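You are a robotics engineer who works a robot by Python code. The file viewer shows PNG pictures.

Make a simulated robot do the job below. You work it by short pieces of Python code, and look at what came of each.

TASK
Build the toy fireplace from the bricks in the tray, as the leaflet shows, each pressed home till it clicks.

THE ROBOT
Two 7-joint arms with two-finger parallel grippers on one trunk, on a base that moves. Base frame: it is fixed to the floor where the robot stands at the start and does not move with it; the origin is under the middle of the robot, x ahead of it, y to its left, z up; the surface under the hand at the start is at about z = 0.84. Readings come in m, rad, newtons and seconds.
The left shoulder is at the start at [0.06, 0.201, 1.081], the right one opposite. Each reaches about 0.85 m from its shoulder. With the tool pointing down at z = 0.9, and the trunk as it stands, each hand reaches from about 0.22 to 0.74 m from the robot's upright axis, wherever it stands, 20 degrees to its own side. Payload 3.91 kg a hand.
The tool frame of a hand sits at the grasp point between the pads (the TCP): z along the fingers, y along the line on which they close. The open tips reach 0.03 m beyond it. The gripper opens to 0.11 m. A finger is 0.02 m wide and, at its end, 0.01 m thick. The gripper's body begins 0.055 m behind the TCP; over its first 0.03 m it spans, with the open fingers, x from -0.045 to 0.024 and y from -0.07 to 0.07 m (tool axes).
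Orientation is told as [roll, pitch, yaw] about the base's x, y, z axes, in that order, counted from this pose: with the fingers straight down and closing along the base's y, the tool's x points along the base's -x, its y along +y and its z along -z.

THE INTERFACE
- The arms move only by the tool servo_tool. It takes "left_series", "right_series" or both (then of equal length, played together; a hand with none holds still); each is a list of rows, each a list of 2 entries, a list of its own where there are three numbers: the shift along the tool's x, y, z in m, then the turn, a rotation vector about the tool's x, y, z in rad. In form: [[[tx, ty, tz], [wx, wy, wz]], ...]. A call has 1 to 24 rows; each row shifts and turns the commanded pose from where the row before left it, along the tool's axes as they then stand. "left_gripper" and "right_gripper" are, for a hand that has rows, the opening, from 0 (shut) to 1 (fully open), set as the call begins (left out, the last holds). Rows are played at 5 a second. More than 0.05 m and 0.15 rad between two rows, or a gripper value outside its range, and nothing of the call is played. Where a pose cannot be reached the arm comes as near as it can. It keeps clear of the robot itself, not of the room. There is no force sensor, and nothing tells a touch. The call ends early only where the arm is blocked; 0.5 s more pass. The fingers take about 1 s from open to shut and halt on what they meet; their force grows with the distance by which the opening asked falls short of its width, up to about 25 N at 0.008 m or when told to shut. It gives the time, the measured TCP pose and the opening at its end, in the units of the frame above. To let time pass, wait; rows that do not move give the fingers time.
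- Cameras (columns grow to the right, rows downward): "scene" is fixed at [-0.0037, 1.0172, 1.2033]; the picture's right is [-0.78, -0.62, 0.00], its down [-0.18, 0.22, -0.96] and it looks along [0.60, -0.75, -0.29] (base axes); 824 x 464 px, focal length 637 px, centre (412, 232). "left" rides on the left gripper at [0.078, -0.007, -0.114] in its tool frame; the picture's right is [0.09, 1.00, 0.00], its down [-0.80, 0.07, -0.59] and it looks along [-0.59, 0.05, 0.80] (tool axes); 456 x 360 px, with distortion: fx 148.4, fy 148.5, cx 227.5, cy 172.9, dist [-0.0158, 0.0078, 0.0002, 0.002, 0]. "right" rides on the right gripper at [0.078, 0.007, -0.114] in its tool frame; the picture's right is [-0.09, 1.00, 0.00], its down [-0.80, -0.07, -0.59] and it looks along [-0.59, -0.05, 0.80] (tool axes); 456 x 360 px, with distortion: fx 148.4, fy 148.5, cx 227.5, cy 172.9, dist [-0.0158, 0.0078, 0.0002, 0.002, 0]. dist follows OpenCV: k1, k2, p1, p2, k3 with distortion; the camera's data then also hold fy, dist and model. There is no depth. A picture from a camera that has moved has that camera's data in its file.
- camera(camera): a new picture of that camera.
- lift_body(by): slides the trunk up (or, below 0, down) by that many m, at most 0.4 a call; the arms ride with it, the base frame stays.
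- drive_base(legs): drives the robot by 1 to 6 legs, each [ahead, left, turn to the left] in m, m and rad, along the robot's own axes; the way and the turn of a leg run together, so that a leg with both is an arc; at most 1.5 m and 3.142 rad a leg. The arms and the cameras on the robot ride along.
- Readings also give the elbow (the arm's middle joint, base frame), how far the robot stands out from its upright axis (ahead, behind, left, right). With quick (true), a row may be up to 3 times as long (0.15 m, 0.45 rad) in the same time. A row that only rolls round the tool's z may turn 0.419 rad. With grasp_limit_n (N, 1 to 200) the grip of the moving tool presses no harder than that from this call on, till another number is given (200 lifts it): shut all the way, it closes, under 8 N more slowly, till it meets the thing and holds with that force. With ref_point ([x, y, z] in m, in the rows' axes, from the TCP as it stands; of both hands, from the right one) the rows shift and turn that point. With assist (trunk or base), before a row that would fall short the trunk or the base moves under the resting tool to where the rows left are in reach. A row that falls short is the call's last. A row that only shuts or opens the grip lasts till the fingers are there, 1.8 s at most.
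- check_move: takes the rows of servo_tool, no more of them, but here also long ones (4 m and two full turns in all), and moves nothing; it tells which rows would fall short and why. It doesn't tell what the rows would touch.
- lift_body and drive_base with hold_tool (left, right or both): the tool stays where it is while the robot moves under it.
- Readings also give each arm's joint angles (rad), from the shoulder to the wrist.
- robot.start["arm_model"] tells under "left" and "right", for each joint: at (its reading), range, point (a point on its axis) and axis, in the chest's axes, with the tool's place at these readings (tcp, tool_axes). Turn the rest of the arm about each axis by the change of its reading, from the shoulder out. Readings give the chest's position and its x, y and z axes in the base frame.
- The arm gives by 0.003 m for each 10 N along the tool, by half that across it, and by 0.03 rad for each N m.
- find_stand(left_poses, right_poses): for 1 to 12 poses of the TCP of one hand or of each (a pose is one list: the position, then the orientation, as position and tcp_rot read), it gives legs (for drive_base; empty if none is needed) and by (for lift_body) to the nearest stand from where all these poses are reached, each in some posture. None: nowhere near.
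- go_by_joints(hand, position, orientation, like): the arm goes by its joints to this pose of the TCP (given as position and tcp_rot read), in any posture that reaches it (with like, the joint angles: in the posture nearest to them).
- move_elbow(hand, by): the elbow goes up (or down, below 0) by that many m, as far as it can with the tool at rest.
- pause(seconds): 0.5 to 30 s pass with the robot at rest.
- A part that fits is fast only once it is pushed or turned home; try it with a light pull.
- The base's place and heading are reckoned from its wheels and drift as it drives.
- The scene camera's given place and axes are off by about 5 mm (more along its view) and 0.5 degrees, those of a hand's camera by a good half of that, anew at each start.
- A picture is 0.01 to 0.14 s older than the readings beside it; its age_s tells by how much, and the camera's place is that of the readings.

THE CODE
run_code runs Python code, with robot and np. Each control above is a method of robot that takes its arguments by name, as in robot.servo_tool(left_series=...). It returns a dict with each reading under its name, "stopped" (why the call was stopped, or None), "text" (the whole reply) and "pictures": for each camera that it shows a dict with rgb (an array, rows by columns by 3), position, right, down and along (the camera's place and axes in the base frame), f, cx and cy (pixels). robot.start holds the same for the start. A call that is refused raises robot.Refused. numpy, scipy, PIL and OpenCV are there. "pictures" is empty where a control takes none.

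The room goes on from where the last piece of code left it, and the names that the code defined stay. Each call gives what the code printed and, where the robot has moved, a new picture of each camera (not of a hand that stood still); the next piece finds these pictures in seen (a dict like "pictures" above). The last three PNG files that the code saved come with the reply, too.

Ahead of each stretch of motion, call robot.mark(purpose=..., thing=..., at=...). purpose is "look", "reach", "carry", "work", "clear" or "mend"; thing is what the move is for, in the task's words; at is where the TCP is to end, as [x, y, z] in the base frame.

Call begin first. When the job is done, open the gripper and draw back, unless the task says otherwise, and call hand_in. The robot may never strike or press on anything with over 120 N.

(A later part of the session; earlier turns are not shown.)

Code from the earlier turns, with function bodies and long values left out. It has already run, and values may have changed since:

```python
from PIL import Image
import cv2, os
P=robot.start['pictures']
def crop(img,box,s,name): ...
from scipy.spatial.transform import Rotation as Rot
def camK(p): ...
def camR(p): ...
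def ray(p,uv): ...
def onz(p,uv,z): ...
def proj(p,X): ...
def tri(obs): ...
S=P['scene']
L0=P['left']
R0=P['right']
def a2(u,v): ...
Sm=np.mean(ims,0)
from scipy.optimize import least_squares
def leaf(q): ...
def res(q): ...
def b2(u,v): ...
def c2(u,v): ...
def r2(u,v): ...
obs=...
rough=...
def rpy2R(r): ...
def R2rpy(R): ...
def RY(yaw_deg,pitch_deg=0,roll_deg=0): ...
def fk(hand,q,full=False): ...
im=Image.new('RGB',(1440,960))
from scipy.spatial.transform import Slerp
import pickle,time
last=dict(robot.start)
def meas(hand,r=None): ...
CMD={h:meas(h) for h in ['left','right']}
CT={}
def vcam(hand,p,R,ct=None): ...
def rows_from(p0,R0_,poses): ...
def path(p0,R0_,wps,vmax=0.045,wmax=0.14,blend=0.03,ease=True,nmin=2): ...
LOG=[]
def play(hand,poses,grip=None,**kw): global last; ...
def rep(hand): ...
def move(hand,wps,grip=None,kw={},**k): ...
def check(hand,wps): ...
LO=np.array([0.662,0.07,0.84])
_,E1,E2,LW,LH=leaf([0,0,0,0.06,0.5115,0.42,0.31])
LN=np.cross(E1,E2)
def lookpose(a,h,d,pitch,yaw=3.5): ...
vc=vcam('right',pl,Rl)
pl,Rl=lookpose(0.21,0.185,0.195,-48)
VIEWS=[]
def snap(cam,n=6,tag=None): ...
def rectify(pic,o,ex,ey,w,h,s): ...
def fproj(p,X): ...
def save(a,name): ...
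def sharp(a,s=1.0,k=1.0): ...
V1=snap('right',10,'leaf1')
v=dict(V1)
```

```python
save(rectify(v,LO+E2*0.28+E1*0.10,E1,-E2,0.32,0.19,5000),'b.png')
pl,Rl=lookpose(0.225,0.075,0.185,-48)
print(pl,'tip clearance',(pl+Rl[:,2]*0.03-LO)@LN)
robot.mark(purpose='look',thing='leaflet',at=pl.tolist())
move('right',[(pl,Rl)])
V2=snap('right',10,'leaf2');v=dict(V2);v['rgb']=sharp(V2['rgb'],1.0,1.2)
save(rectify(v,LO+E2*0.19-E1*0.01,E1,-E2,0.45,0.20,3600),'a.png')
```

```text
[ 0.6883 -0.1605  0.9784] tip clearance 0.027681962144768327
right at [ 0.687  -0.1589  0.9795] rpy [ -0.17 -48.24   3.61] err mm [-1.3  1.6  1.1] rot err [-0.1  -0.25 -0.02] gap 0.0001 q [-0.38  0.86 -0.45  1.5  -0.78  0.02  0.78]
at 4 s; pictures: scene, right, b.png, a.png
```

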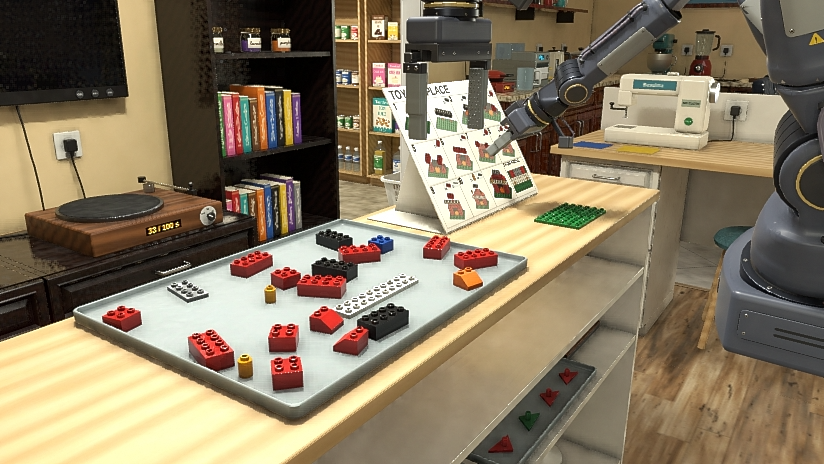

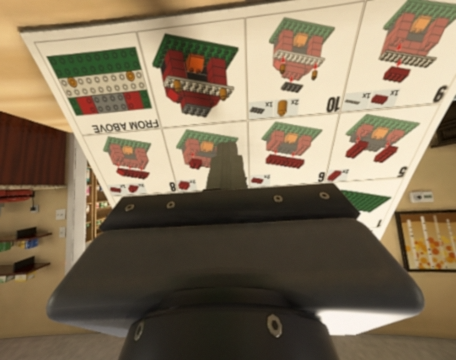

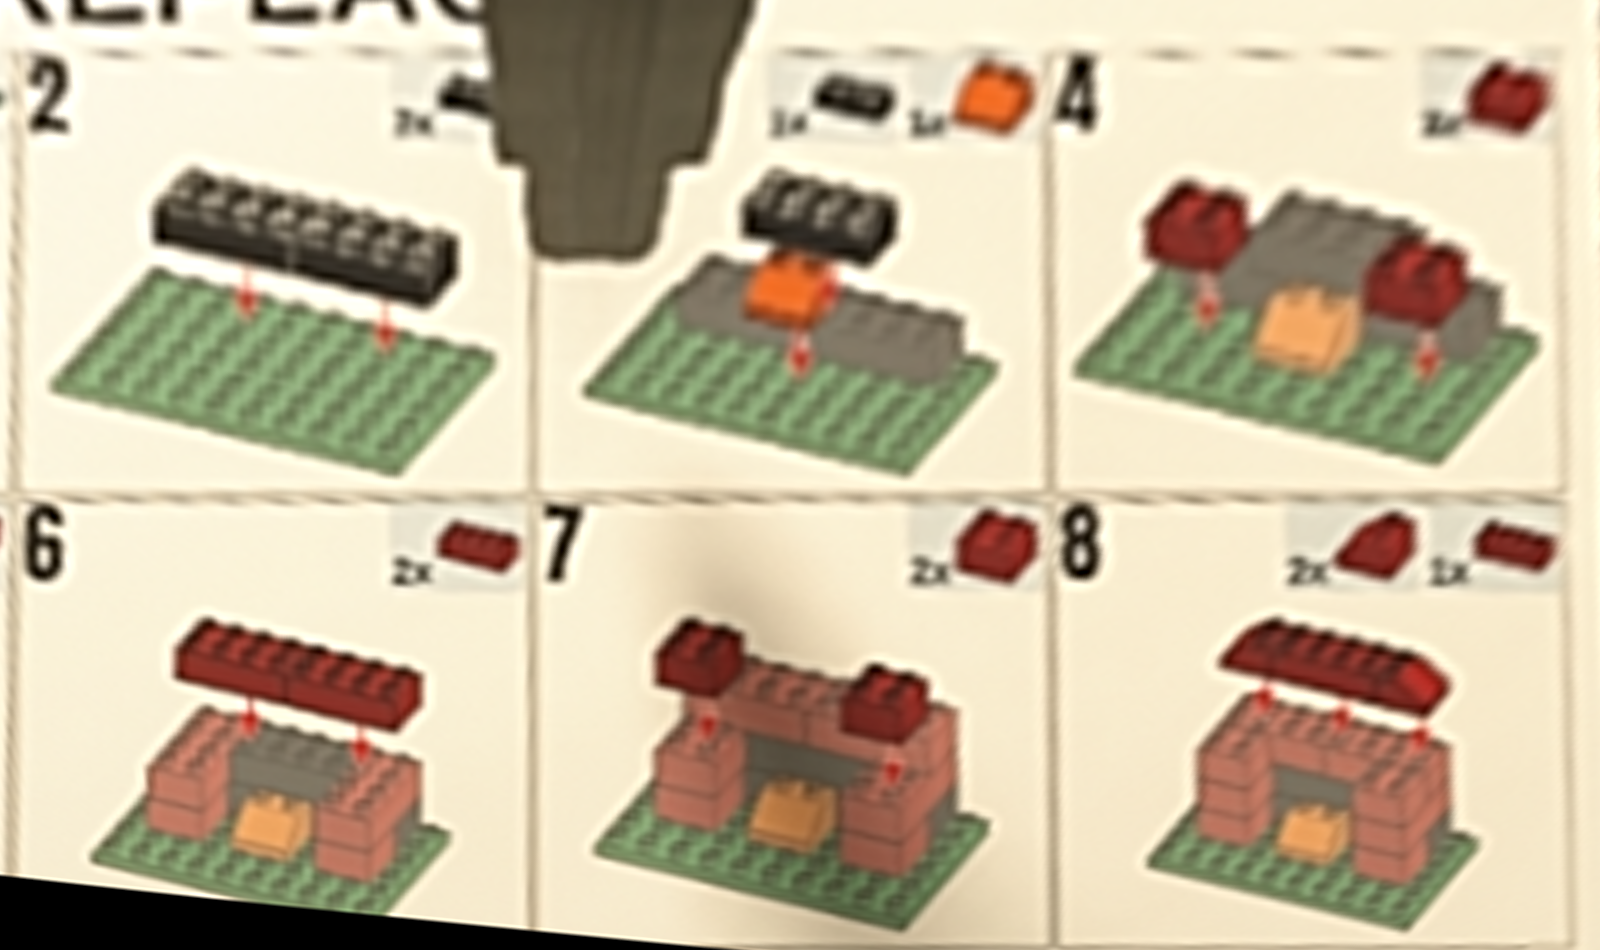

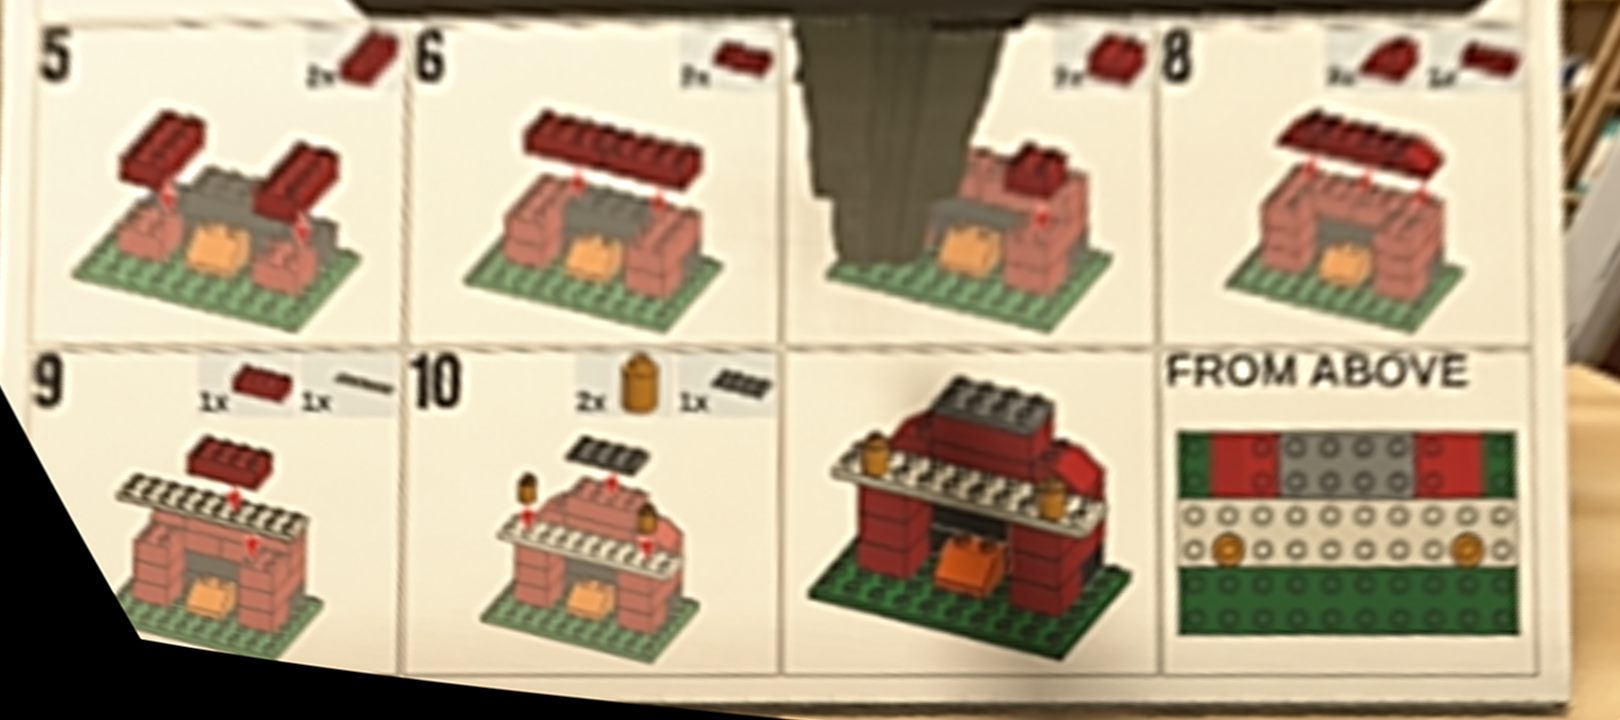

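```python
import shutil;print(os.cpu_count(),shutil.which('gcc'))
src_=r'''
PITCH=0.016;BH=0.0192;PH=0.0064;SR=0.0048;SH=0.0034;CL=0.0001;LIP=0.0034;HR=0.0028
def boxplanes(lo,hi):
    N=np.array([[0,0,1],[1,0,0],[-1,0,0],[0,1,0],[0,-1,0],[0,0,-1]],float)
    return N,np.array([hi[2],hi[0],-lo[0],hi[1],-lo[1],-lo[2]])
def corners(lo,hi): return np.array([[x,y,z] for x in (lo[0],hi[0]) for y in (lo[1],hi[1]) for z in (lo[2],hi[2])])
def prims(kind,g=None):
    """local frame: origin at the bottom centre, long axis y; slopes fall toward -x"""
    g=g or {};Pp=g.get('P',PITCH);sh=g.get('SH',SH);sr=g.get('SR',SR);cl=g.get('CL',CL)
    nx,ny,h={'24':(2,4,BH),'22':(2,2,BH),'sl':(2,2,BH),'p24':(2,4,PH),'p210':(2,10,PH),'base':(6,10,PH),'rd':(1,1,BH)}[kind]
    h=g.get('H',h);out=[]
    if kind=='rd':
        out.append(('cyl',(0,0,g.get('RR',0.0078),0,h,0),0));out.append(('cyl',(0,0,sr,h,h+sh,HR),7));return out
    lo=np.array([-nx*Pp/2+cl,-ny*Pp/2+cl,0]);hi=np.array([nx*Pp/2-cl,ny*Pp/2-cl,h]);N,d=boxplanes(lo,hi)
    if kind=='sl':
        n=np.array([-(h-g.get('LIP',LIP)),0,Pp]);n/=np.linalg.norm(n);N=np.r_[N,[n]];d=np.r_[d,n@np.array([0,0,h])]
    out.append(('poly',(N,d,corners(lo,hi)),0))
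    for i in range(nx):
        if kind=='sl' and i==0: continue
        for j in range(ny): out.append(('cyl',((i-(nx-1)/2)*Pp,(j-(ny-1)/2)*Pp,sr,h,h+sh,g.get('HR',HR)),7))
    return out
NL=14
class ROI:
    def __init__(s,pic,box,ss=3):
        Hh,W=pic['rgb'].shape[:2];x0,y0,x1,y1=[int(round(b)) for b in box]
        s.x0,s.y0,s.x1,s.y1=max(x0,0),max(y0,0),min(x1,W),min(y1,Hh);s.ss=ss;s.pic=pic
        s.w,s.h=s.x1-s.x0,s.y1-s.y0
        u=s.x0-0.5+(np.arange(s.w*ss)+.5)/ss;v=s.y0-0.5+(np.arange(s.h*ss)+.5)/ss
        U,V=np.meshgrid(u,v);rg=np.random.default_rng(0)
        U=U+rg.uniform(-.5,.5,U.shape)/ss;V=V+rg.uniform(-.5,.5,U.shape)/ss
        K,d=camK(pic);n=cv2.undistortPoints(np.stack([U,V],-1).reshape(-1,1,2),K,d).reshape(*U.shape,2)
        s.D=np.concatenate([n,np.ones((*U.shape,1))],-1).astype(np.float32)
        s.img=pic['rgb'][s.y0:s.y1,s.x0:s.x1].astype(np.float32)
def cast(roi,cam,objs):
    """objs: list of (prims,pos,R,group). label map (0 = background) and depth"""
    ss=roi.ss;Z=np.full(roi.D.shape[:2],1e3,np.float32);Lb=np.zeros(Z.shape,np.int16)
    Rc=camR(cam);oc=np.array(cam['position'])
    for pr,pos,R,grp in objs:
        M=(R.T@Rc).astype(np.float32);o=(R.T@(oc-pos)).astype(np.float32)
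        cs=np.array([a[2] if t=='poly' else corners((a[0]-a[2],a[1]-a[2],a[3]),(a[0]+a[2],a[1]+a[2],a[4])) for t,a,_ in pr])
        uv=fproj(cam,cs.reshape(-1,3)@R.T+pos).reshape(len(pr),-1,2)
        lo=np.floor((uv.min(1)-[roi.x0,roi.y0]-0.5)*ss).clip(0,1e5).astype(int);hi=np.ceil((uv.max(1)-[roi.x0,roi.y0]+1.5)*ss).clip(0,1e5).astype(int)
        for k,(t,a,l0) in enumerate(pr):
            sl=(slice(lo[k,1],hi[k,1]),slice(lo[k,0],hi[k,0]));D=roi.D[sl]
            if D.size==0: continue
            D=D@M.T
            if t=='poly':
                N,d,_=a;dn=D@N.T.astype(np.float32);dn[np.abs(dn)<1e-9]=1e-9;tt=(d-N@o).astype(np.float32)/dn
                tin=np.where(dn<0,tt,-1e3);lab=tin.argmax(-1);tn=tin.max(-1);tf=np.where(dn>0,tt,1e3).min(-1)
                hit=(tn<tf)&(tn>0)
            else:
                cx,cy,r,z0,z1,hr=a;ox,oy=o[0]-cx,o[1]-cy;dx,dy,dz=D[...,0],D[...,1],D[...,2]
                A=dx*dx+dy*dy+1e-12;B=ox*dx+oy*dy;disc=B*B-A*(ox*ox+oy*oy-r*r);sq=np.sqrt(np.maximum(disc,0))
                t0=(-B-sq)/A;t1=(-B+sq)/A;dz=np.where(np.abs(dz)<1e-9,1e-9,dz);ta=(z1-o[2])/dz;tb=(z0-o[2])/dz
                tzi=np.minimum(ta,tb);tn=np.maximum(t0,tzi);hit=(disc>0)&(tn<np.minimum(t1,np.maximum(ta,tb)))&(tn>0)
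                px=ox+tn*dx;py=oy+tn*dy;ang=(px*oy-py*ox)/(r*np.hypot(ox,oy)+1e-12)
                lab=np.where(tzi>=t0,np.where(px*px+py*py<hr*hr,1,0),2+(ang>-0.45).astype(int)+(ang>0.45))
            hit&=tn<Z[sl];Z[sl][hit]=tn[hit];Lb[sl][hit]=(1+grp*NL+l0+lab)[hit]
    return Lb,Z
def cover(roi,Lb,labs,sig):
    out=np.empty((roi.h,roi.w,len(labs)),np.float32)
    for i,l in enumerate(labs):
        m=cv2.resize((np.isin(Lb,l) if isinstance(l,(list,tuple)) else Lb==l).astype(np.float32),(roi.w,roi.h),interpolation=cv2.INTER_AREA)
        out[...,i]=cv2.GaussianBlur(m,(0,0),sig)
    return out
def Rz(a): return np.array([[np.cos(a),-np.sin(a),0],[np.sin(a),np.cos(a),0],[0,0,1]])
def bbox(cam,objs,m=6):
    X=[]
    for pr,pos,R,g in objs:
        for t,a,_ in pr: X.append((a[2] if t=='poly' else corners((a[0]-a[2],a[1]-a[2],a[3]),(a[0]+a[2],a[1]+a[2],a[4])))@R.T+pos)
    uv=fproj(cam,np.concatenate(X));return (*(uv.min(0)-m),*(uv.max(0)+m+1))
def outline(pic,cam,objs,box,s=8,col=(0,255,255),faces=True):
    roi=ROI(pic,box,s);K,d=camK(pic)
    u=roi.x0-0.5+(np.arange(roi.w*s)+.5)/s;v=roi.y0-0.5+(np.arange(roi.h*s)+.5)/s;U,V=np.meshgrid(u,v)
    n=cv2.undistortPoints(np.stack([U,V],-1).reshape(-1,1,2),K,d).reshape(*U.shape,2);roi.D[...,:2]=n
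    Lb,_=cast(roi,cam,objs);k=(Lb-1)%NL;L2=np.where((Lb>0)&(k>=9),Lb-k+9,np.where((Lb>0)&(k==8),Lb-1,Lb))
    e=np.zeros(Lb.shape,bool);e[1:]|=L2[1:]!=L2[:-1];e[:,1:]|=L2[:,1:]!=L2[:,:-1]
    im=cv2.resize(roi.img,None,fx=s,fy=s,interpolation=cv2.INTER_CUBIC);im[e]=0.35*im[e]+0.65*np.array(col);return im
'''
open('fit.py','w').write(src_);exec(src_)
Sp=dict(S);Sp['rgb']=Sm
ims=[robot.camera(camera='left')['pictures']['left']['rgb'].astype(np.float32) for i in range(8)]
Lp=snap('left',8,'start');Sp=snap('scene',8,'s0')
# first bundle adjustment on hand-picked points
def pert(c,x):
    d=dict(c);M=camR(c)@Rot.from_rotvec(x[3:6]).as_matrix();d.update(position=np.array(c['position'])+camR(c)@x[:3],right=M[:,0],down=M[:,1],along=M[:,2]);return d
pts=[(k,o,'top' if k not in('white','y1','y2') else None) for k,o in obs.items()]
pts+=[('pc1',(a2(822,800),(46.4,139),(202.9,153.4)),None),('pc2',(a2(1045,838),(18.4,101.8),(194.7,120.4)),None),('lc',(a2(385,868),(124.6,169),(268.4,172.2)),None)]
X0=np.array([tri([(c,u) for c,u in zip((S,L0,R0),o) if u])[0] for k,o,_ in pts])
def resb(x):
    cs=[pert(S,x[:6]),pert(L0,x[6:12]),pert(R0,x[12:18])];X=x[19:].reshape(-1,3);r=[]
    for (k,o,t),Xi in zip(pts,X):
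        for c,u,sg in zip(cs,o,(1.0,0.6,0.6)):
            if u: r+=list((fproj(c,Xi)[0]-u)/sg)
        if t: r.append((Xi[2]-x[18])/0.001)
    r+=list(x[:6]/[.005,.005,.01,.009,.009,.009])+list(x[6:18]/np.tile([.003,.003,.005,.005,.005,.005],2))
    r.append((X[-2,2]+0.0165-x[18])/0.003)
    return np.array(r)
b=least_squares(resb,np.r_[np.zeros(18),0.866,X0.ravel()],loss='soft_l1');x=b.x
print(x[:18].reshape(3,6),x[18],np.abs(b.fun).mean())
Sc=pert(Sp,x[:6])
for (k,o,t),Xi in zip(pts,x[19:].reshape(-1,3)): print(k,Xi)
for k,v_ in rough.items(): print(k,onz(Sc,[v_],x[18])[0])
```

```text
2 None
[[ 0.0027  0.007   0.0096 -0.0038  0.007  -0.0097]
 [ 0.0011 -0.0001 -0.0039  0.0006 -0.0077 -0.0003]
 [-0.0001  0.0018  0.0007 -0.0041  0.0047  0.0028]] 0.866429107076316 0.44810573669219705
r24a [0.5106 0.1909 0.8667]
white [0.5452 0.3942 0.8541]
k24a [0.4721 0.4635 0.8668]
k24b [0.6478 0.3693 0.8662]
r24b [0.6142 0.4284 0.8662]
r24c [0.6688 0.2921 0.8664]
blue [0.6758 0.2315 0.8663]
r22a [0.4669 0.6224 0.8666]
y1 [0.5114 0.6403 0.8701]
y2 [0.647  0.494  0.8678]
pc1 [ 0.5713 -0.1197  0.8453]
pc2 [ 0.4763 -0.1219  0.8463]
lc [0.6536 0.0723 0.8482]
k24c [0.7534 0.2659 0.8664]
r24d [0.5978 0.1784 0.8664]
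r24e [0.7627 0.4349 0.8664]
r22b [0.6777 0.4395 0.8664]
grey [0.7278 0.5682 0.8664]
r22c [0.7226 0.6628 0.8664]
r24f [0.5732 0.6408 0.8664]
r22d [0.532  0.5692 0.8664]
s1 [0.5368 0.5058 0.8664]
s2 [0.463  0.5178 0.8664]
or [0.4803 0.2702 0.8664]
at 4 s; pictures: none, as the robot has not moved
```

```python
BP={k:Xi[:2] for (k,o,t),Xi in zip(pts,x[19:].reshape(-1,3))}
BP.update({k:onz(Sc,[v_],x[18])[0][:2] for k,v_ in rough.items()})
def tostand(st,pose):
    X=Rz(-st[2])@(np.array(pose[:3])-[st[0],st[1],0]);return [*X.tolist(),0,0,float((pose[3]-st[2]+np.pi)%(2*np.pi)-np.pi)]
T=[[*BP['r22c'],0.885,0.5],[*BP['r22c'],0.96,0.5],[*BP['k24c'],0.885,0],[*BP['r24e'],0.885,1.5],[*BP['r24a'],0.885,1.0],[*BP['r22a'],0.885,0.5],[*BP['or'],0.885,0],
   [0.56,-0.25,0.88,1.6],[0.56,-0.25,1.02,-1.5],[0.53,-0.28,0.94,1.6],[0.53,-0.25,0.88,0.03],[0.53,-0.12,0.94,-1.5]]
for st in [(0.08,0.15,-45),(0.08,0.12,-45),(0.08,0.10,-35),(0.08,0.13,-35),(0.08,0.16,-55),(0.09,0.08,-25),(0.07,0.14,-45)]:
    s_=(st[0],st[1],np.radians(st[2]));sh=np.array(st[:2])+(Rz(s_[2])@[0.06,0.201,0])[:2]
    r=robot.find_stand(left_poses=[tostand(s_,t) for t in T]);print(st,sh,r['text'].replace('\n',' '),np.round([np.linalg.norm(np.array(t[:2])-sh) for t in T],2))
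save(rectify(Sc,np.array([0.90,0.72,0.8664]),np.array([0,-1,0]),np.array([-1,0,0]),0.64,0.5,2000),'a.png')
```

```text
(0.08, 0.15, -45) [0.2646 0.2497] legs: None by: None [0.62 0.62 0.49 0.53 0.25 0.42 0.22 0.58 0.58 0.59 0.57 0.46]
(0.08, 0.12, -45) [0.2646 0.2197] legs: [[-0.075, 0.075, 0.0], [0.0, 0.0, -0.262]] by: 0.0 [0.64 0.64 0.49 0.54 0.25 0.45 0.22 0.55 0.55 0.57 0.54 0.43]
(0.08, 0.1, -35) [0.2444 0.2302] legs: [[0.0, 0.075, 0.0], [0.0, 0.0, -0.262]] by: -0.1 [0.64 0.64 0.51 0.56 0.27 0.45 0.24 0.57 0.57 0.58 0.56 0.45]
(0.08, 0.13, -35) [0.2444 0.2602] legs: [[-0.075, 0.075, 0.0], [0.0, 0.0, -0.524]] by: 0.0 [0.63 0.63 0.51 0.55 0.28 0.43 0.24 0.6  0.6  0.61 0.58 0.48]
(0.08, 0.16, -55) [0.2791 0.2261] legs: None by: None [0.62 0.62 0.48 0.53 0.23 0.44 0.21 0.55 0.55 0.56 0.54 0.43]
(0.09, 0.08, -25) [0.2293 0.2368] legs: None by: None [0.65 0.65 0.52 0.57 0.29 0.45 0.25 0.59 0.59 0.6  0.57 0.47]
(0.07, 0.14, -45) [0.2546 0.2397] legs: [[-0.15, 0.3, 0.0], [0.0, 0.0, -1.571]] by: 0.0 [0.63 0.63 0.5  0.54 0.26 0.44 0.23 0.58 0.58 0.59 0.56 0.45]
at 4 s; pictures: scene, a.png
```

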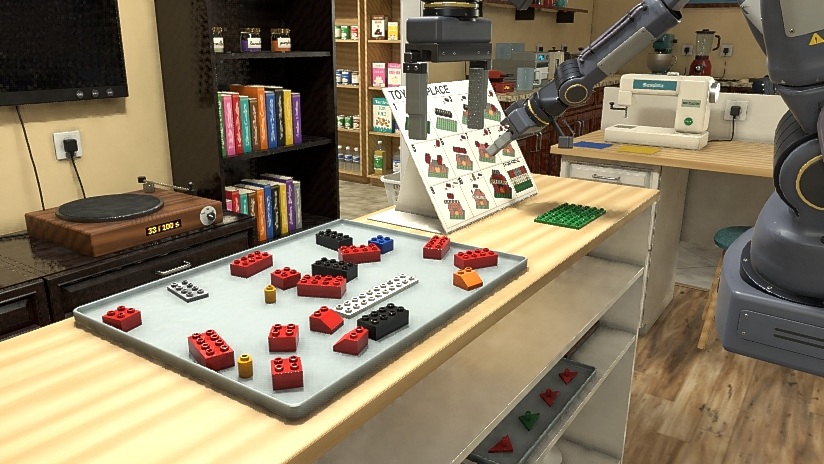

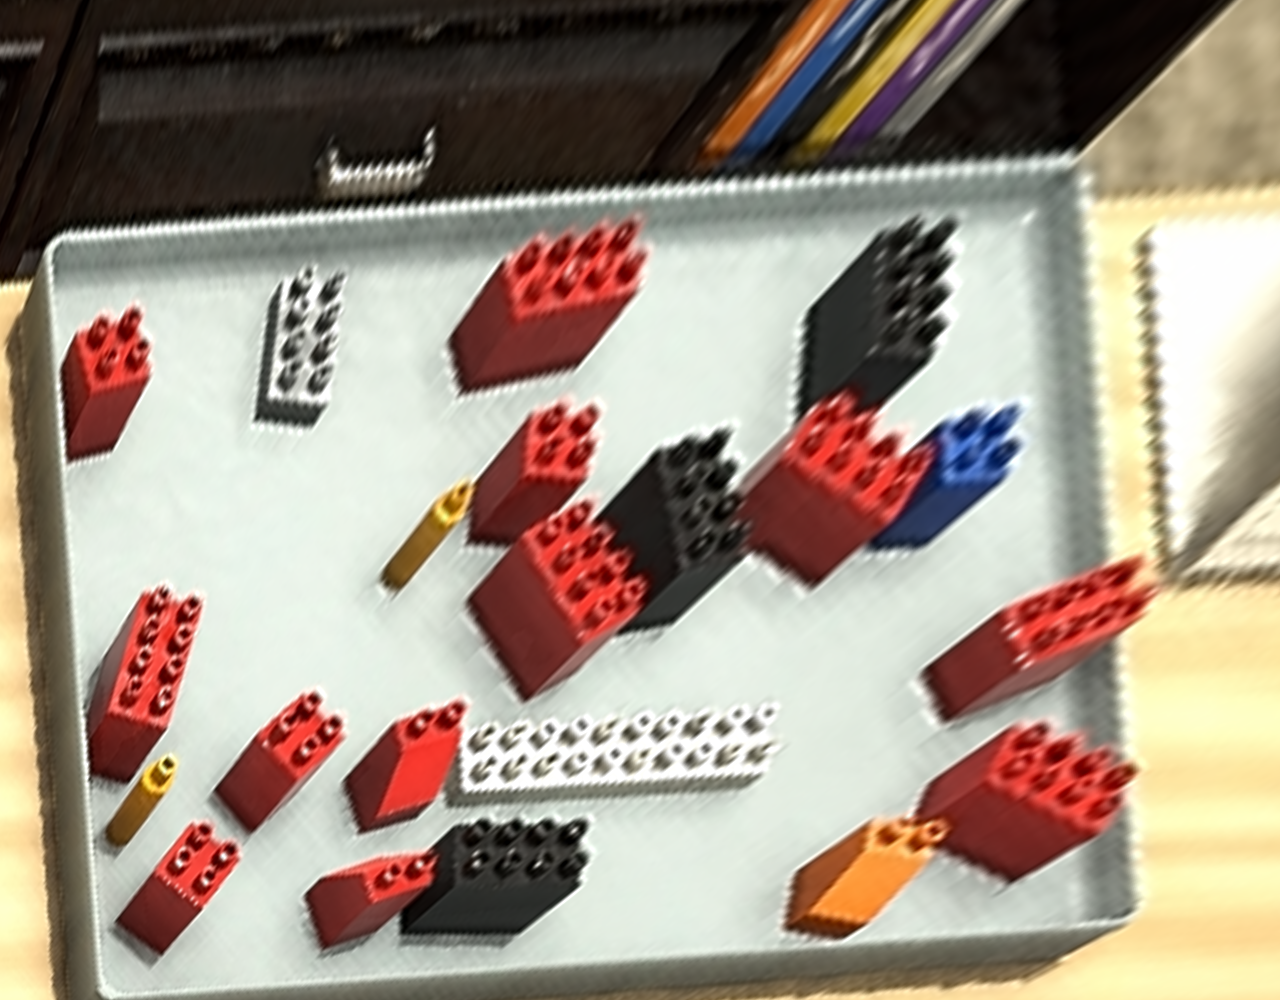

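```python
def okay(s_,t):
    r=robot.find_stand(left_poses=[tostand(s_,t)])
    return '.' if (r['legs']==[] and not r['by']) else ('h%.2f'%r['by'] if r['legs']==[] else 'X')
t0=time.time()
for st in [(0.08,0.15,-45),(0.08,0.13,-35),(0.08,0.16,-55),(0.07,0.19,-60),(0.1,0.05,0)]:
    s_=(st[0],st[1],np.radians(st[2]));sh=np.array(st[:2])+(Rz(s_[2])@[0.06,0.201,0])[:2]
    print(st,sh,[(round(float(np.linalg.norm(np.array(t[:2])-sh)),2),okay(s_,t)) for t in T],time.time()-t0)
```

```text
(0.08, 0.15, -45) [0.2646 0.2497] [(0.62, 'X'), (0.62, 'X'), (0.49, '.'), (0.53, 'X'), (0.25, '.'), (0.42, '.'), (0.22, '.'), (0.58, 'X'), (0.58, 'X'), (0.59, 'X'), (0.57, 'X'), (0.46, '.')] 5.116220951080322
(0.08, 0.13, -35) [0.2444 0.2602] [(0.63, 'X'), (0.63, 'X'), (0.51, '.'), (0.55, 'X'), (0.28, '.'), (0.43, '.'), (0.24, '.'), (0.6, 'X'), (0.6, 'X'), (0.61, 'X'), (0.58, 'X'), (0.48, '.')] 9.336867570877075
(0.08, 0.16, -55) [0.2791 0.2261] [(0.62, 'X'), (0.62, 'X'), (0.48, '.'), (0.53, '.'), (0.23, '.'), (0.44, '.'), (0.21, '.'), (0.55, 'X'), (0.55, 'X'), (0.56, 'X'), (0.54, 'X'), (0.43, '.')] 14.113599300384521
(0.07, 0.19, -60) [0.2741 0.2385] [(0.62, 'X'), (0.62, 'X'), (0.48, '.'), (0.53, '.'), (0.24, '.'), (0.43, '.'), (0.21, '.'), (0.57, 'X'), (0.57, 'X'), (0.58, 'X'), (0.55, 'X'), (0.44, '.')] 19.699620485305786
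(0.1, 0.05, 0) [0.16  0.251] [(0.7, 'X'), (0.7, 'X'), (0.59, 'X'), (0.63, 'X'), (0.36, '.'), (0.48, '.'), (0.32, '.'), (0.64, 'X'), (0.64, 'X'), (0.65, 'X'), (0.62, 'X'), (0.52, 'X')] 26.24629306793213
at 4 s; pictures: scene
```

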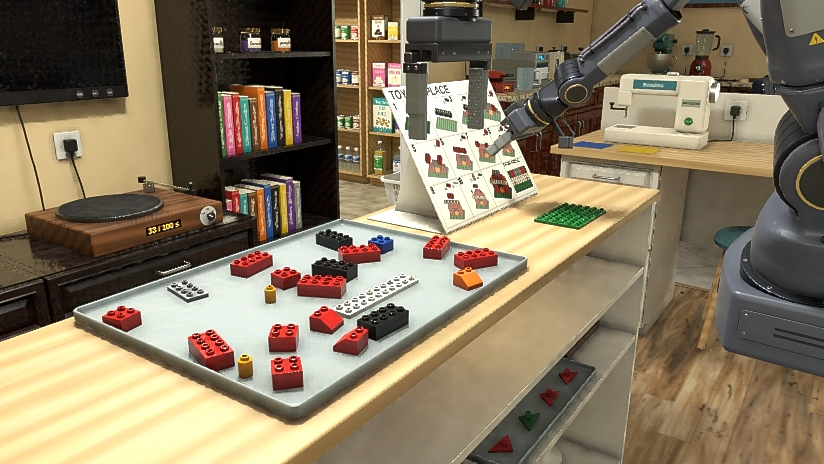

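```python
def chk_st(s_,ts):
    wps=[]
    for t in ts:
        q=tostand(s_,t);wps.append((np.array(q[:3]),rpy2R(q[3:])))
    return robot.check_move(left_series=rows_from(*CMD['left'],wps))
for st in [(0.08,0.15,-45),(0.08,0.16,-55)]:
    s_=(st[0],st[1],np.radians(st[2]))
    for t in T:
        r=chk_st(s_,[[0.55,0.25,1.02,0],t]);print(st,np.round(t,2),r['text'])
print(r.keys())
```

```text
(0.08, 0.15, -45) [0.72 0.66 0.88 0.5 ] every row is in reach
(0.08, 0.15, -45) [0.72 0.66 0.96 0.5 ] every row is in reach
(0.08, 0.15, -45) [0.75 0.27 0.88 0.  ] every row is in reach
(0.08, 0.15, -45) [0.76 0.43 0.88 1.5 ] every row is in reach
(0.08, 0.15, -45) [0.51 0.19 0.88 1.  ] every row is in reach
(0.08, 0.15, -45) [0.47 0.62 0.88 0.5 ] every row is in reach
(0.08, 0.15, -45) [0.48 0.27 0.88 0.  ] every row is in reach
(0.08, 0.15, -45) [ 0.56 -0.25  0.88  1.6 ] every row is in reach
(0.08, 0.15, -45) [ 0.56 -0.25  1.02 -1.5 ] every row is in reach
(0.08, 0.15, -45) [ 0.53 -0.28  0.94  1.6 ] every row is in reach
(0.08, 0.15, -45) [ 0.53 -0.25  0.88  0.03] every row is in reach
(0.08, 0.15, -45) [ 0.53 -0.12  0.94 -1.5 ] every row is in reach
(0.08, 0.16, -55) [0.72 0.66 0.88 0.5 ] every row is in reach
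(0.08, 0.16, -55) [0.72 0.66 0.96 0.5 ] every row is in reach
(0.08, 0.16, -55) [0.75 0.27 0.88 0.  ] every row is in reach
(0.08, 0.16, -55) [0.76 0.43 0.88 1.5 ] every row is in reach
(0.08, 0.16, -55) [0.51 0.19 0.88 1.  ] every row is in reach
(0.08, 0.16, -55) [0.47 0.62 0.88 0.5 ] every row is in reach
(0.08, 0.16, -55) [0.48 0.27 0.88 0.  ] every row is in reach
(0.08, 0.16, -55) [ 0.56 -0.25  0.88  1.6 ] every row is in reach
(0.08, 0.16, -55) [ 0.56 -0.25  1.02 -1.5 ] every row is in reach
(0.08, 0.16, -55) [ 0.53 -0.28  0.94  1.6 ] every row is in reach
(0.08, 0.16, -55) [ 0.53 -0.25  0.88  0.03] every row is in reach
(0.08, 0.16, -55) [ 0.53 -0.12  0.94 -1.5 ] every row is in reach
dict_keys(['stopped', 'text', 'every row is in reach', 'pictures'])
at 4 s; pictures: scene
```

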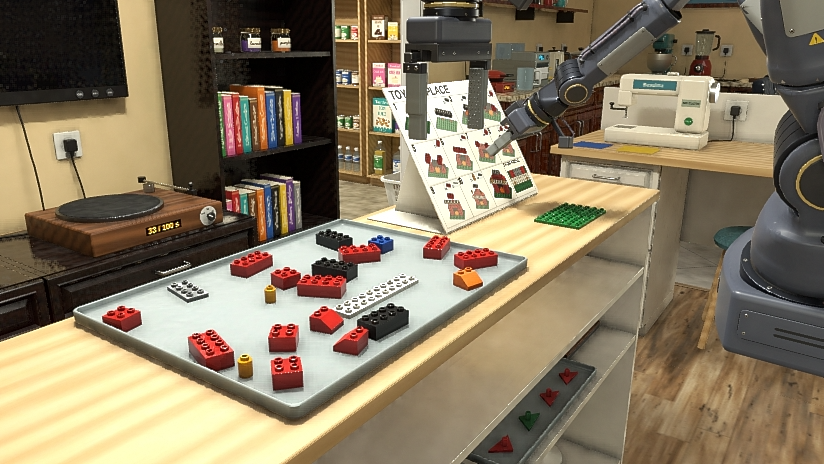

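```python
ST=(0.075,0.16,np.radians(-52))
Rp=RY(-15,-62);pp=np.array([0.25,-0.29,0.96])-Rp@CT['right'][0]
vc=vcam('right',pp,Rp)
print(pp,fproj(vc,[[0.476,-0.12,0.846],[0.476,-0.28,0.846],[0.54,-0.12,0.92],[0.54,-0.28,0.92],[0.56,-0.2,0.96]]))
ppre=Rz(-ST[2])@(pp-[ST[0],ST[1],0]);Rpre=Rz(-ST[2])@Rp;print(ppre,np.degrees(R2rpy(Rpre)))
check('right',[(ppre,Rpre)])
pL,RL=np.array([0.635,0.37,1.02]),RY(7)
check('left',[(pL,RL)])
def play2(pl_,pr_,gl=None,gr=None,**kw):
    global last
    a={'left_series':rows_from(*CMD['left'],pl_),'right_series':rows_from(*CMD['right'],pr_)}
    if gl is not None:a['left_gripper']=gl
    if gr is not None:a['right_gripper']=gr
    r=robot.servo_tool(**a,**kw);last=r;CMD['left']=pl_[-1];CMD['right']=pr_[-1]
    if r['stopped']: print(r['text']);raise RuntimeError('stopped')
    return r
```

```text
[ 0.3807 -0.3321  0.9761] [[466.3449   6.4914]
 [279.7817  58.4369]
 [396.9072 109.7359]
 [279.6758 124.0222]
 [327.3589 143.1272]]
[ 0.576  -0.062   0.9761] [  0. -62.  37.]
every row is in reach
every row is in reach
at 4 s; pictures: scene
```

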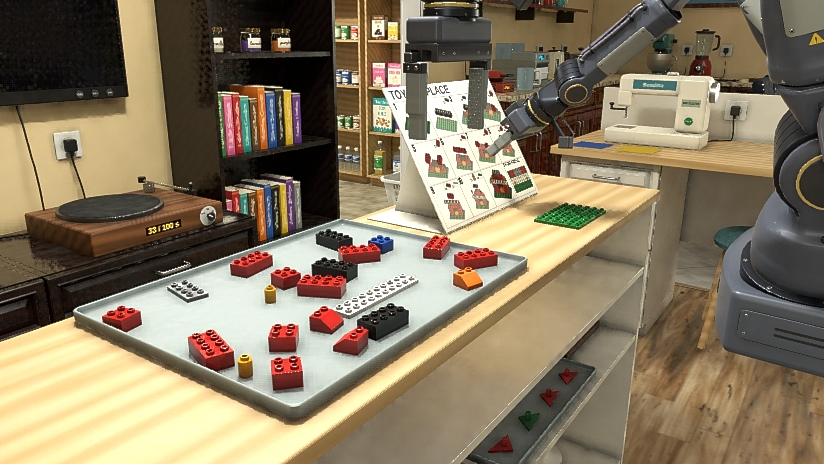

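```python
Rp=RY(-8,-58);pp=np.array([0.245,-0.297,0.968])-Rp@CT['right'][0]
ppre=Rz(-ST[2])@(pp-[ST[0],ST[1],0]);Rpre=Rz(-ST[2])@Rp;print(pp,ppre)
a_=path(*CMD['left'],[(pL,RL)]);b_=path(*CMD['right'],[(ppre,Rpre)]);n=max(len(a_),len(b_))
a_=path(*CMD['left'],[(pL,RL)],nmin=n);b_=path(*CMD['right'],[(ppre,Rpre)],nmin=n)
robot.mark(purpose='reach',thing='black 2x4 brick',at=pL.tolist())
play2(a_,b_,gl=0.42);rep('left');rep('right')
V3=snap('left',8,'hover0');V4=snap('right',4,'pre')
th=ST[2];Vm=np.array([[np.sin(th),-(1-np.cos(th))],[1-np.cos(th),np.sin(th)]])/th
leg=[*np.linalg.solve(Vm,ST[:2]).tolist(),float(th)];print(leg)
r=robot.drive_base(legs=[leg],hold_tool='left');last=r;print(r['text'])
```

```text
[ 0.3807 -0.3229  0.9745] [ 0.5687 -0.0565  0.9745]
left at [0.635  0.3708 1.0236] rpy [-0.17 -0.11  6.88] err mm [0.  0.8 3.6] rot err [-0.16 -0.13 -0.12] gap 0.0462 q [ 0.17  0.92 -0.05  0.66 -0.3   1.48 -0.06]
right at [ 0.567  -0.0568  0.9765] rpy [  0.17 -57.98  43.83] err mm [-1.7 -0.3  2. ] rot err [ 0.05  0.08 -0.02] gap 0.0001 q [-0.34  0.72 -0.35  1.9  -1.14 -0.56  0.55]
[-0.0028258191143625726, 0.18289765965357266, -0.9075712110370514]
t: 14.3
left_position: [0.6324, 0.3814, 1.0228]
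left_tcp_rot: [-0.002, 0.0, 0.137]
left_finger_gap: 0.0462
left_joint angles: [0.791, 0.049, -0.417, 1.763, -0.119, 1.009, -0.129]
left_elbow: [0.376, 0.3117, 1.3962]
right_position: [0.3871, -0.3148, 0.9772]
right_tcp_rot: [0.001, -1.013, -0.126]
right_finger_gap: 0.0001
right_joint angles: [-0.333, 0.721, -0.351, 1.892, -1.148, -0.557, 0.555]
right_elbow: [0.0748, -0.1881, 1.3452]
trunk travel left (down, up): [-0.525, 0.065]
robot x, y, heading: [0.071, 0.1614, -0.894]
stands out: [0.595, 0.287, 0.624, 0.29]
chest position: [0.0773, 0.1608, 1.0818]
chest axes: [[0.6284, -0.7779, -0.0014], [0.7779, 0.6284, -0.0009], [0.0016, -0.0005, 1.0]]
at 14 s; pictures: scene, right, left
```

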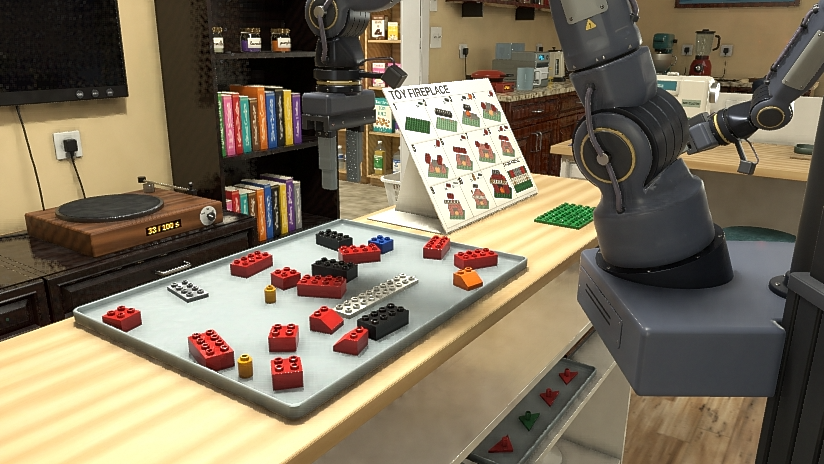

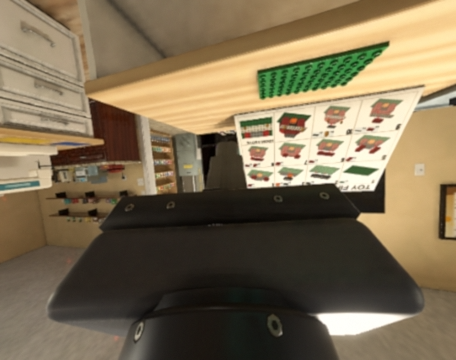

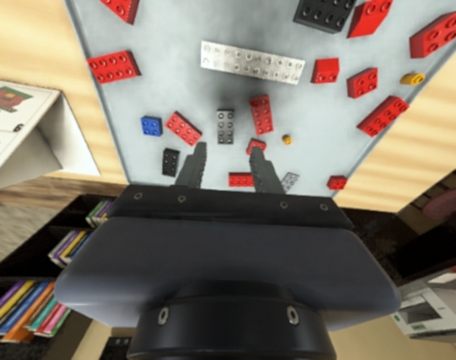

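```python
CMD={h:meas(h) for h in ['left','right']}
V5=snap('left',10,'hover1');VR=snap('right',10,'park');Sp=snap('scene',6,'s1')
def zoom(pic,box,s,flip=False):
    a=cv2.resize(pic['rgb'][box[1]:box[3],box[0]:box[2]].astype(np.float32),None,fx=s,fy=s,interpolation=cv2.INTER_CUBIC)
    return a[::-1,::-1] if flip else a
save(zoom(V5,(130,20,350,200),6),'a.png');save(zoom(VR,(240,30,420,130),8,True),'b.png')
rs=[robot.camera(camera='left') for i in range(3)]
for r in rs: print(r['left_position'],r['left_tcp_rot'],r['pictures']['left']['position'],r['pictures']['left']['along'],r['pictures']['left']['right'])
for V in [L0,V3,V5]:
    rd=V.get('read',robot.start);p,R=meas('left',rd);print(R.T@(V['position']-p),(R.T@camR(V)).ravel())
```

```text
Traceback (most recent call last):
  File "code16", line 9, in <module>
    for r in rs: print(r['left_position'],r['left_tcp_rot'],r['pictures']['left']['position'],r['pictures']['left']['along'],r['pictures']['left']['right'])
                       ~^^^^^^^^^^^^^^^^^
KeyError: 'left_position'
at 14 s; pictures: a.png, b.png
```

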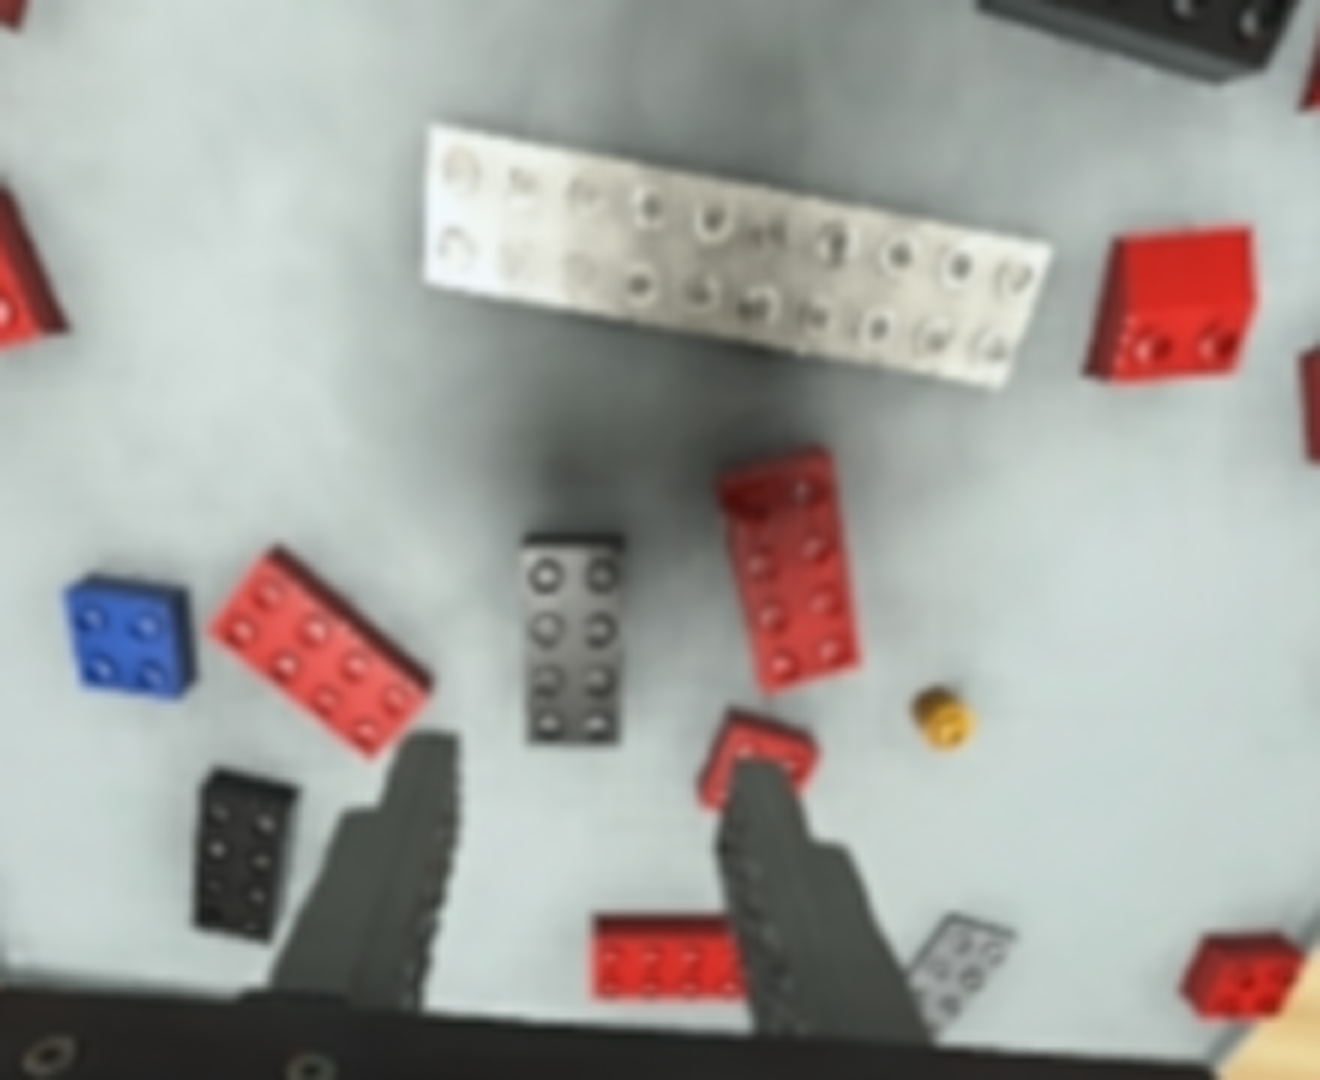

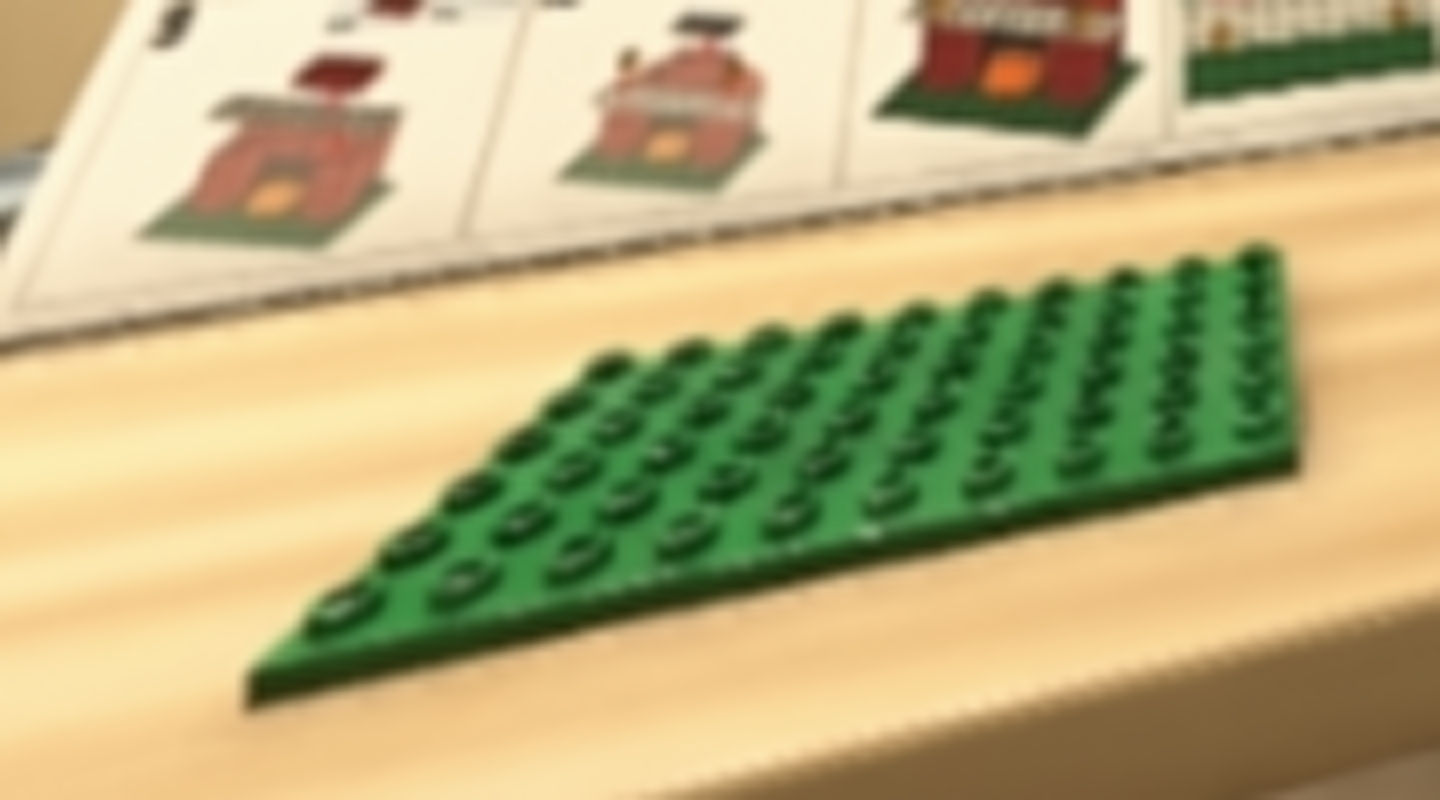

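```python
for r in rs: print(r['pictures']['left']['position'],r['pictures']['left']['along'],r['pictures']['left']['right'])
V5['read']=last;VR['read']=last;V3['read']=LOG[-1][2] if False else None
p,R=meas('left');print(repr(R.T@(V5['position']-p)),(R.T@camR(V5)).ravel())
print(repr(last['pictures']['left']['position']),V5['position'].tolist(),last['left_position'],last['left_tcp_rot'])
p,R=meas('right');print(repr(R.T@(VR['position']-p)),(R.T@camR(VR)).ravel())
src2=r'''
def snap(cam,n=6,tag=None):
    rs=[robot.camera(camera=cam) for i in range(n)]
    pic=dict(rs[-1]['pictures'][cam]);pic['rgb']=np.mean([r['pictures'][cam]['rgb'].astype(np.float32) for r in rs],0)
    pic['cam']=cam;pic['tag']=tag;pic['read']={k:v for k,v in last.items() if k!='pictures'}
    if cam!='scene': pic['gap']=last[cam+'_finger_gap']
    VIEWS.append(pic);return pic
def boxprim(lo,hi):
    N,d=boxplanes(lo,hi);return ('poly',(N,d,corners(lo,hi)),0)
def fingerprims(gap,m=0.0):
    out=[]
    for s in (1,-1):
        for (t,z0,z1,w) in ((0.010,0.0,0.030,0.010),(0.019,-0.056,0.004,0.0125)):
            ys=sorted((s*(gap/2-m),s*(gap/2+t+m)));out.append(boxprim((-w-m,ys[0],z0),(w+m,ys[1],z1+m)))
    return out
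def toolof(pic):
    t,Rc=CT[pic['cam']];U,_,Vt=np.linalg.svd(camR(pic));R=U@Vt@Rc.T;return np.array(pic['position'])-R@t,R
HE={'left':np.zeros(6),'right':np.zeros(6)}
def ccam(pic): return pert(pic,HE[pic['cam']]) if pic['cam'] in HE else pic
def dpose(pos,R,d): return pos+R@d[:3],R@Rot.from_rotvec(d[3:]).as_matrix()
SIG={'left':0.95,'right':0.95,'scene':0.6}
def linearize(pic,cam,parts,pos,R,others=(),dofs=range(6),ss=3,band=3,roi=None,ret=False,maskobjs=()):
    """parts: [(prims,local pos,local R,group)] moving together. Gauss-Newton terms of the picture misfit, colours projected out."""
    def objs(d):
        p_,R_=dpose(pos,R,d);return [(pr,p_+R_@lp,R_@lR,g) for pr,lp,lR,g in parts]
    o0=objs(np.zeros(6));roi=roi or ROI(pic,bbox(cam,o0,7),ss)
    if roi.w<6 or roi.h<6: return None
    sig=SIG[pic['cam']];ng=max(g for *_,g in parts)+1
    Lo,Zo=cast(roi,cam,[(pr,p_,R_,ng+g) for pr,p_,R_,g in others]) if len(others) else (None,None)
    def rend(d):
        Lb,Z=cast(roi,cam,objs(d))
        if Lo is not None: Lb=np.where(Zo<Z,Lo,Lb)
        return Lb,Z
    Lb,Z=rend(np.zeros(6));ok=np.ones((roi.h,roi.w),bool)
    mk=list(maskobjs)
    if pic['cam']!='scene':
        tp,tR=toolof(pic);mk.append((fingerprims(pic['gap'],0.0008),tp,tR,0))
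        uu,vv=np.meshgrid(np.arange(roi.x0,roi.x1),np.arange(roi.y0,roi.y1));sgn=1 if pic['cam']=='left' else -1
        ok&=vv<(186 if sgn>0 else 185)+sgn*(uu-228)*0.055
        ok&=(uu>0)&(vv>0)&(uu<455)
    if mk:
        Lf,Zf=cast(roi,cam,mk);m=cv2.resize(((Lf>0)&(Zf<Z+0.002)).astype(np.float32),(roi.w,roi.h),interpolation=cv2.INTER_AREA)
        ok&=cv2.GaussianBlur(m,(0,0),1.2)<0.06
    own=cv2.resize(((Lb>0)&(Lb<=ng*NL)).astype(np.float32),(roi.w,roi.h),interpolation=cv2.INTER_AREA)
    ok&=cv2.dilate((own>0.3).astype(np.uint8),cv2.getStructuringElement(cv2.MORPH_ELLIPSE,(2*band+1,)*2))>0
    if ok.sum()<40: return None
    ls,cn=np.unique(Lb,return_counts=True);labs=[int(l) for l in ls];C=cover(roi,Lb,labs,sig)
    yy,xx=np.mgrid[:roi.h,:roi.w];xx=(xx-xx[ok].mean())/xx[ok].std();yy=(yy-yy[ok].mean())/yy[ok].std()
    area=C[ok].sum(0);ext=[(i,f) for i in range(len(labs)) if area[i]>(25 if labs[i]==0 else 60) for f in ([xx,yy,xx*yy,xx*xx,yy*yy] if (labs[i]==0 or area[i]>300) else [xx,yy])]
    def basis(C): return np.concatenate([C[ok]]+[(C[...,i]*f)[ok][:,None] for i,f in ext],1).astype(float)
    B=basis(C);I=roi.img[ok].astype(float);w=np.ones(len(I));mean=I[own[ok]>0.5].mean(0) if (own[ok]>0.5).any() else I.mean(0)
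    c0=np.zeros((B.shape[1],3));c0[:len(labs)]=mean;lam=0.05
    T=np.array([[1,1,1],[1.22,-1.22,0],[.7,.7,-1.4]]).T/np.sqrt(3)*[1,1.5,1.5]
    for it in range(4):
        Bw=B*w[:,None];G=np.linalg.inv(B.T@Bw+lam*np.eye(B.shape[1]));col=c0+G@(Bw.T@(I-B@c0))
        r=(B@col-I)@T;e=np.linalg.norm(r,axis=1);sc=max(np.median(e)*2.0,8);w=1/(1+(e/sc)**2)
    px=np.linalg.norm(pos-cam['position'])/cam['f'];size=max(np.abs(np.array(bbox(cam,o0,0)).reshape(2,2).T@[-1,1]).max()/2,5)
    J=[]
    for k in dofs:
        st=0.35*px if k<3 else 0.45/size;d=np.zeros(6);d[k]=st
        def im(d):
            L_=rend(d)[0];return basis(cover(roi,np.where(np.isin(L_,labs),L_,Lb),labs,sig))@col
        j=((im(d)-im(-d))/(2*st))@T;j=j-B@(G@((B*w[:,None]).T@j));J.append(j)
    out=dict(rms=float(np.sqrt((w*e*e).sum()/w.sum()/3)),n=int(ok.sum()),cost=float(np.mean(np.log1p((e/15)**2))),px=px)
    if J:
        J=np.array(J);s2=out['rms']**2*12
        out['H']=np.einsum('anc,n,bnc->ab',J,w,J)/s2;out['g']=np.einsum('anc,n,nc->a',J,w,r)/s2
    if ret:
        M=roi.img.copy();M[ok]=B@col;M[~ok]*=0.5;out['model']=M;out['img']=roi.img
    return out
def single(kind): return [(prims(kind,GEO),np.zeros(3),np.eye(3),0)]
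GEO={}
def fitflat(pic,cam,parts,pos,R,dofs=(0,1,5),iters=8,**k):
    dofs=list(dofs)
    for it in range(iters):
        o=linearize(pic,cam,parts,pos,R,dofs=dofs,band=4 if it<2 else 3,**k)
        if o is None: return pos,R,None
        d=np.zeros(6);d[dofs]=-np.linalg.solve(o['H']+np.diag([1/0.004**2 if i<3 else 1/0.2**2 for i in dofs]),o['g'])
        pos,R=dpose(pos,R,d*(1.3 if it<3 else 1))
        if it>=2 and np.abs(d[:3]).max()<3e-5 and np.abs(d[3:]).max()<1.5e-3: break
    return pos,R,o
def yawof(R): return np.degrees(np.arctan2(R[1,0],R[0,0]))
'''
open('fit2.py','w').write(src2);exec(src2)
V5['gap']=V3['gap']=0.0462;Lp['gap']=0.11;VR['gap']=V4['gap']=0.0
ZT=0.8472
KIND={k:('24' if k[1:3]=='24' else '22' if k[1:3]=='22' or k=='blue' else {'white':'p210','grey':'p24','y1':'rd','y2':'rd','s1':'sl','s2':'sl','or':'sl'}.get(k)) for k in BP}
KIND={k:v for k,v in KIND.items() if v}
YAW0={'r24a':-28,'white':4,'k24a':1,'k24b':95,'r24b':-62,'r24c':-35,'blue':8,'r22a':-28,'y1':0,'y2':0,'k24c':78,'r24d':24,'r24e':12,'r22b':-5,'grey':80,'r22c':15,'r24f':70,'r22d':45,'s1':20,'s2':110,'or':-10}
OB={k:[np.array([*BP[k],ZT]),Rz(np.radians(YAW0[k]))] for k in KIND}
OB['grey'][0][:2]=onz(Sc,[rough['grey']],ZT+0.008)[0][:2]
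for k in ['s1','s2','or']: OB[k][0]=OB[k][0]-OB[k][1]@[0.008,0,0]
def scene_objs(keys=None): return [(prims(KIND[k],GEO),OB[k][0],OB[k][1],i) for i,k in enumerate(keys or OB)]
save(outline(V3,V3,scene_objs(),(80,0,456,200),4),'a.png')
save(outline(Sp,Sc,scene_objs(),(90,215,510,400),3),'b.png')
```

```text
[0.5551 0.3626 1.1355] [ 0.5807  0.1294 -0.8037] [-0.2227  0.9748 -0.0039]
[0.5551 0.3626 1.1355] [ 0.5807  0.1294 -0.8037] [-0.2227  0.9748 -0.0039]
[0.5551 0.3626 1.1355] [ 0.5807  0.1294 -0.8037] [-0.2227  0.9748 -0.0039]
array([ 0.0791, -0.0083, -0.1127]) [ 0.0875 -0.8004 -0.5929  0.9961  0.0714  0.0505  0.0019 -0.5951  0.8036]
Traceback (most recent call last):
  File "code17", line 5, in <module>
    print(repr(last['pictures']['left']['position']),V5['position'].tolist(),last['left_position'],last['left_tcp_rot'])
               ~~~~~~~~~~~~~~~~^^^^^^^^
KeyError: 'left'
at 14 s; pictures: none, as the robot has not moved
```

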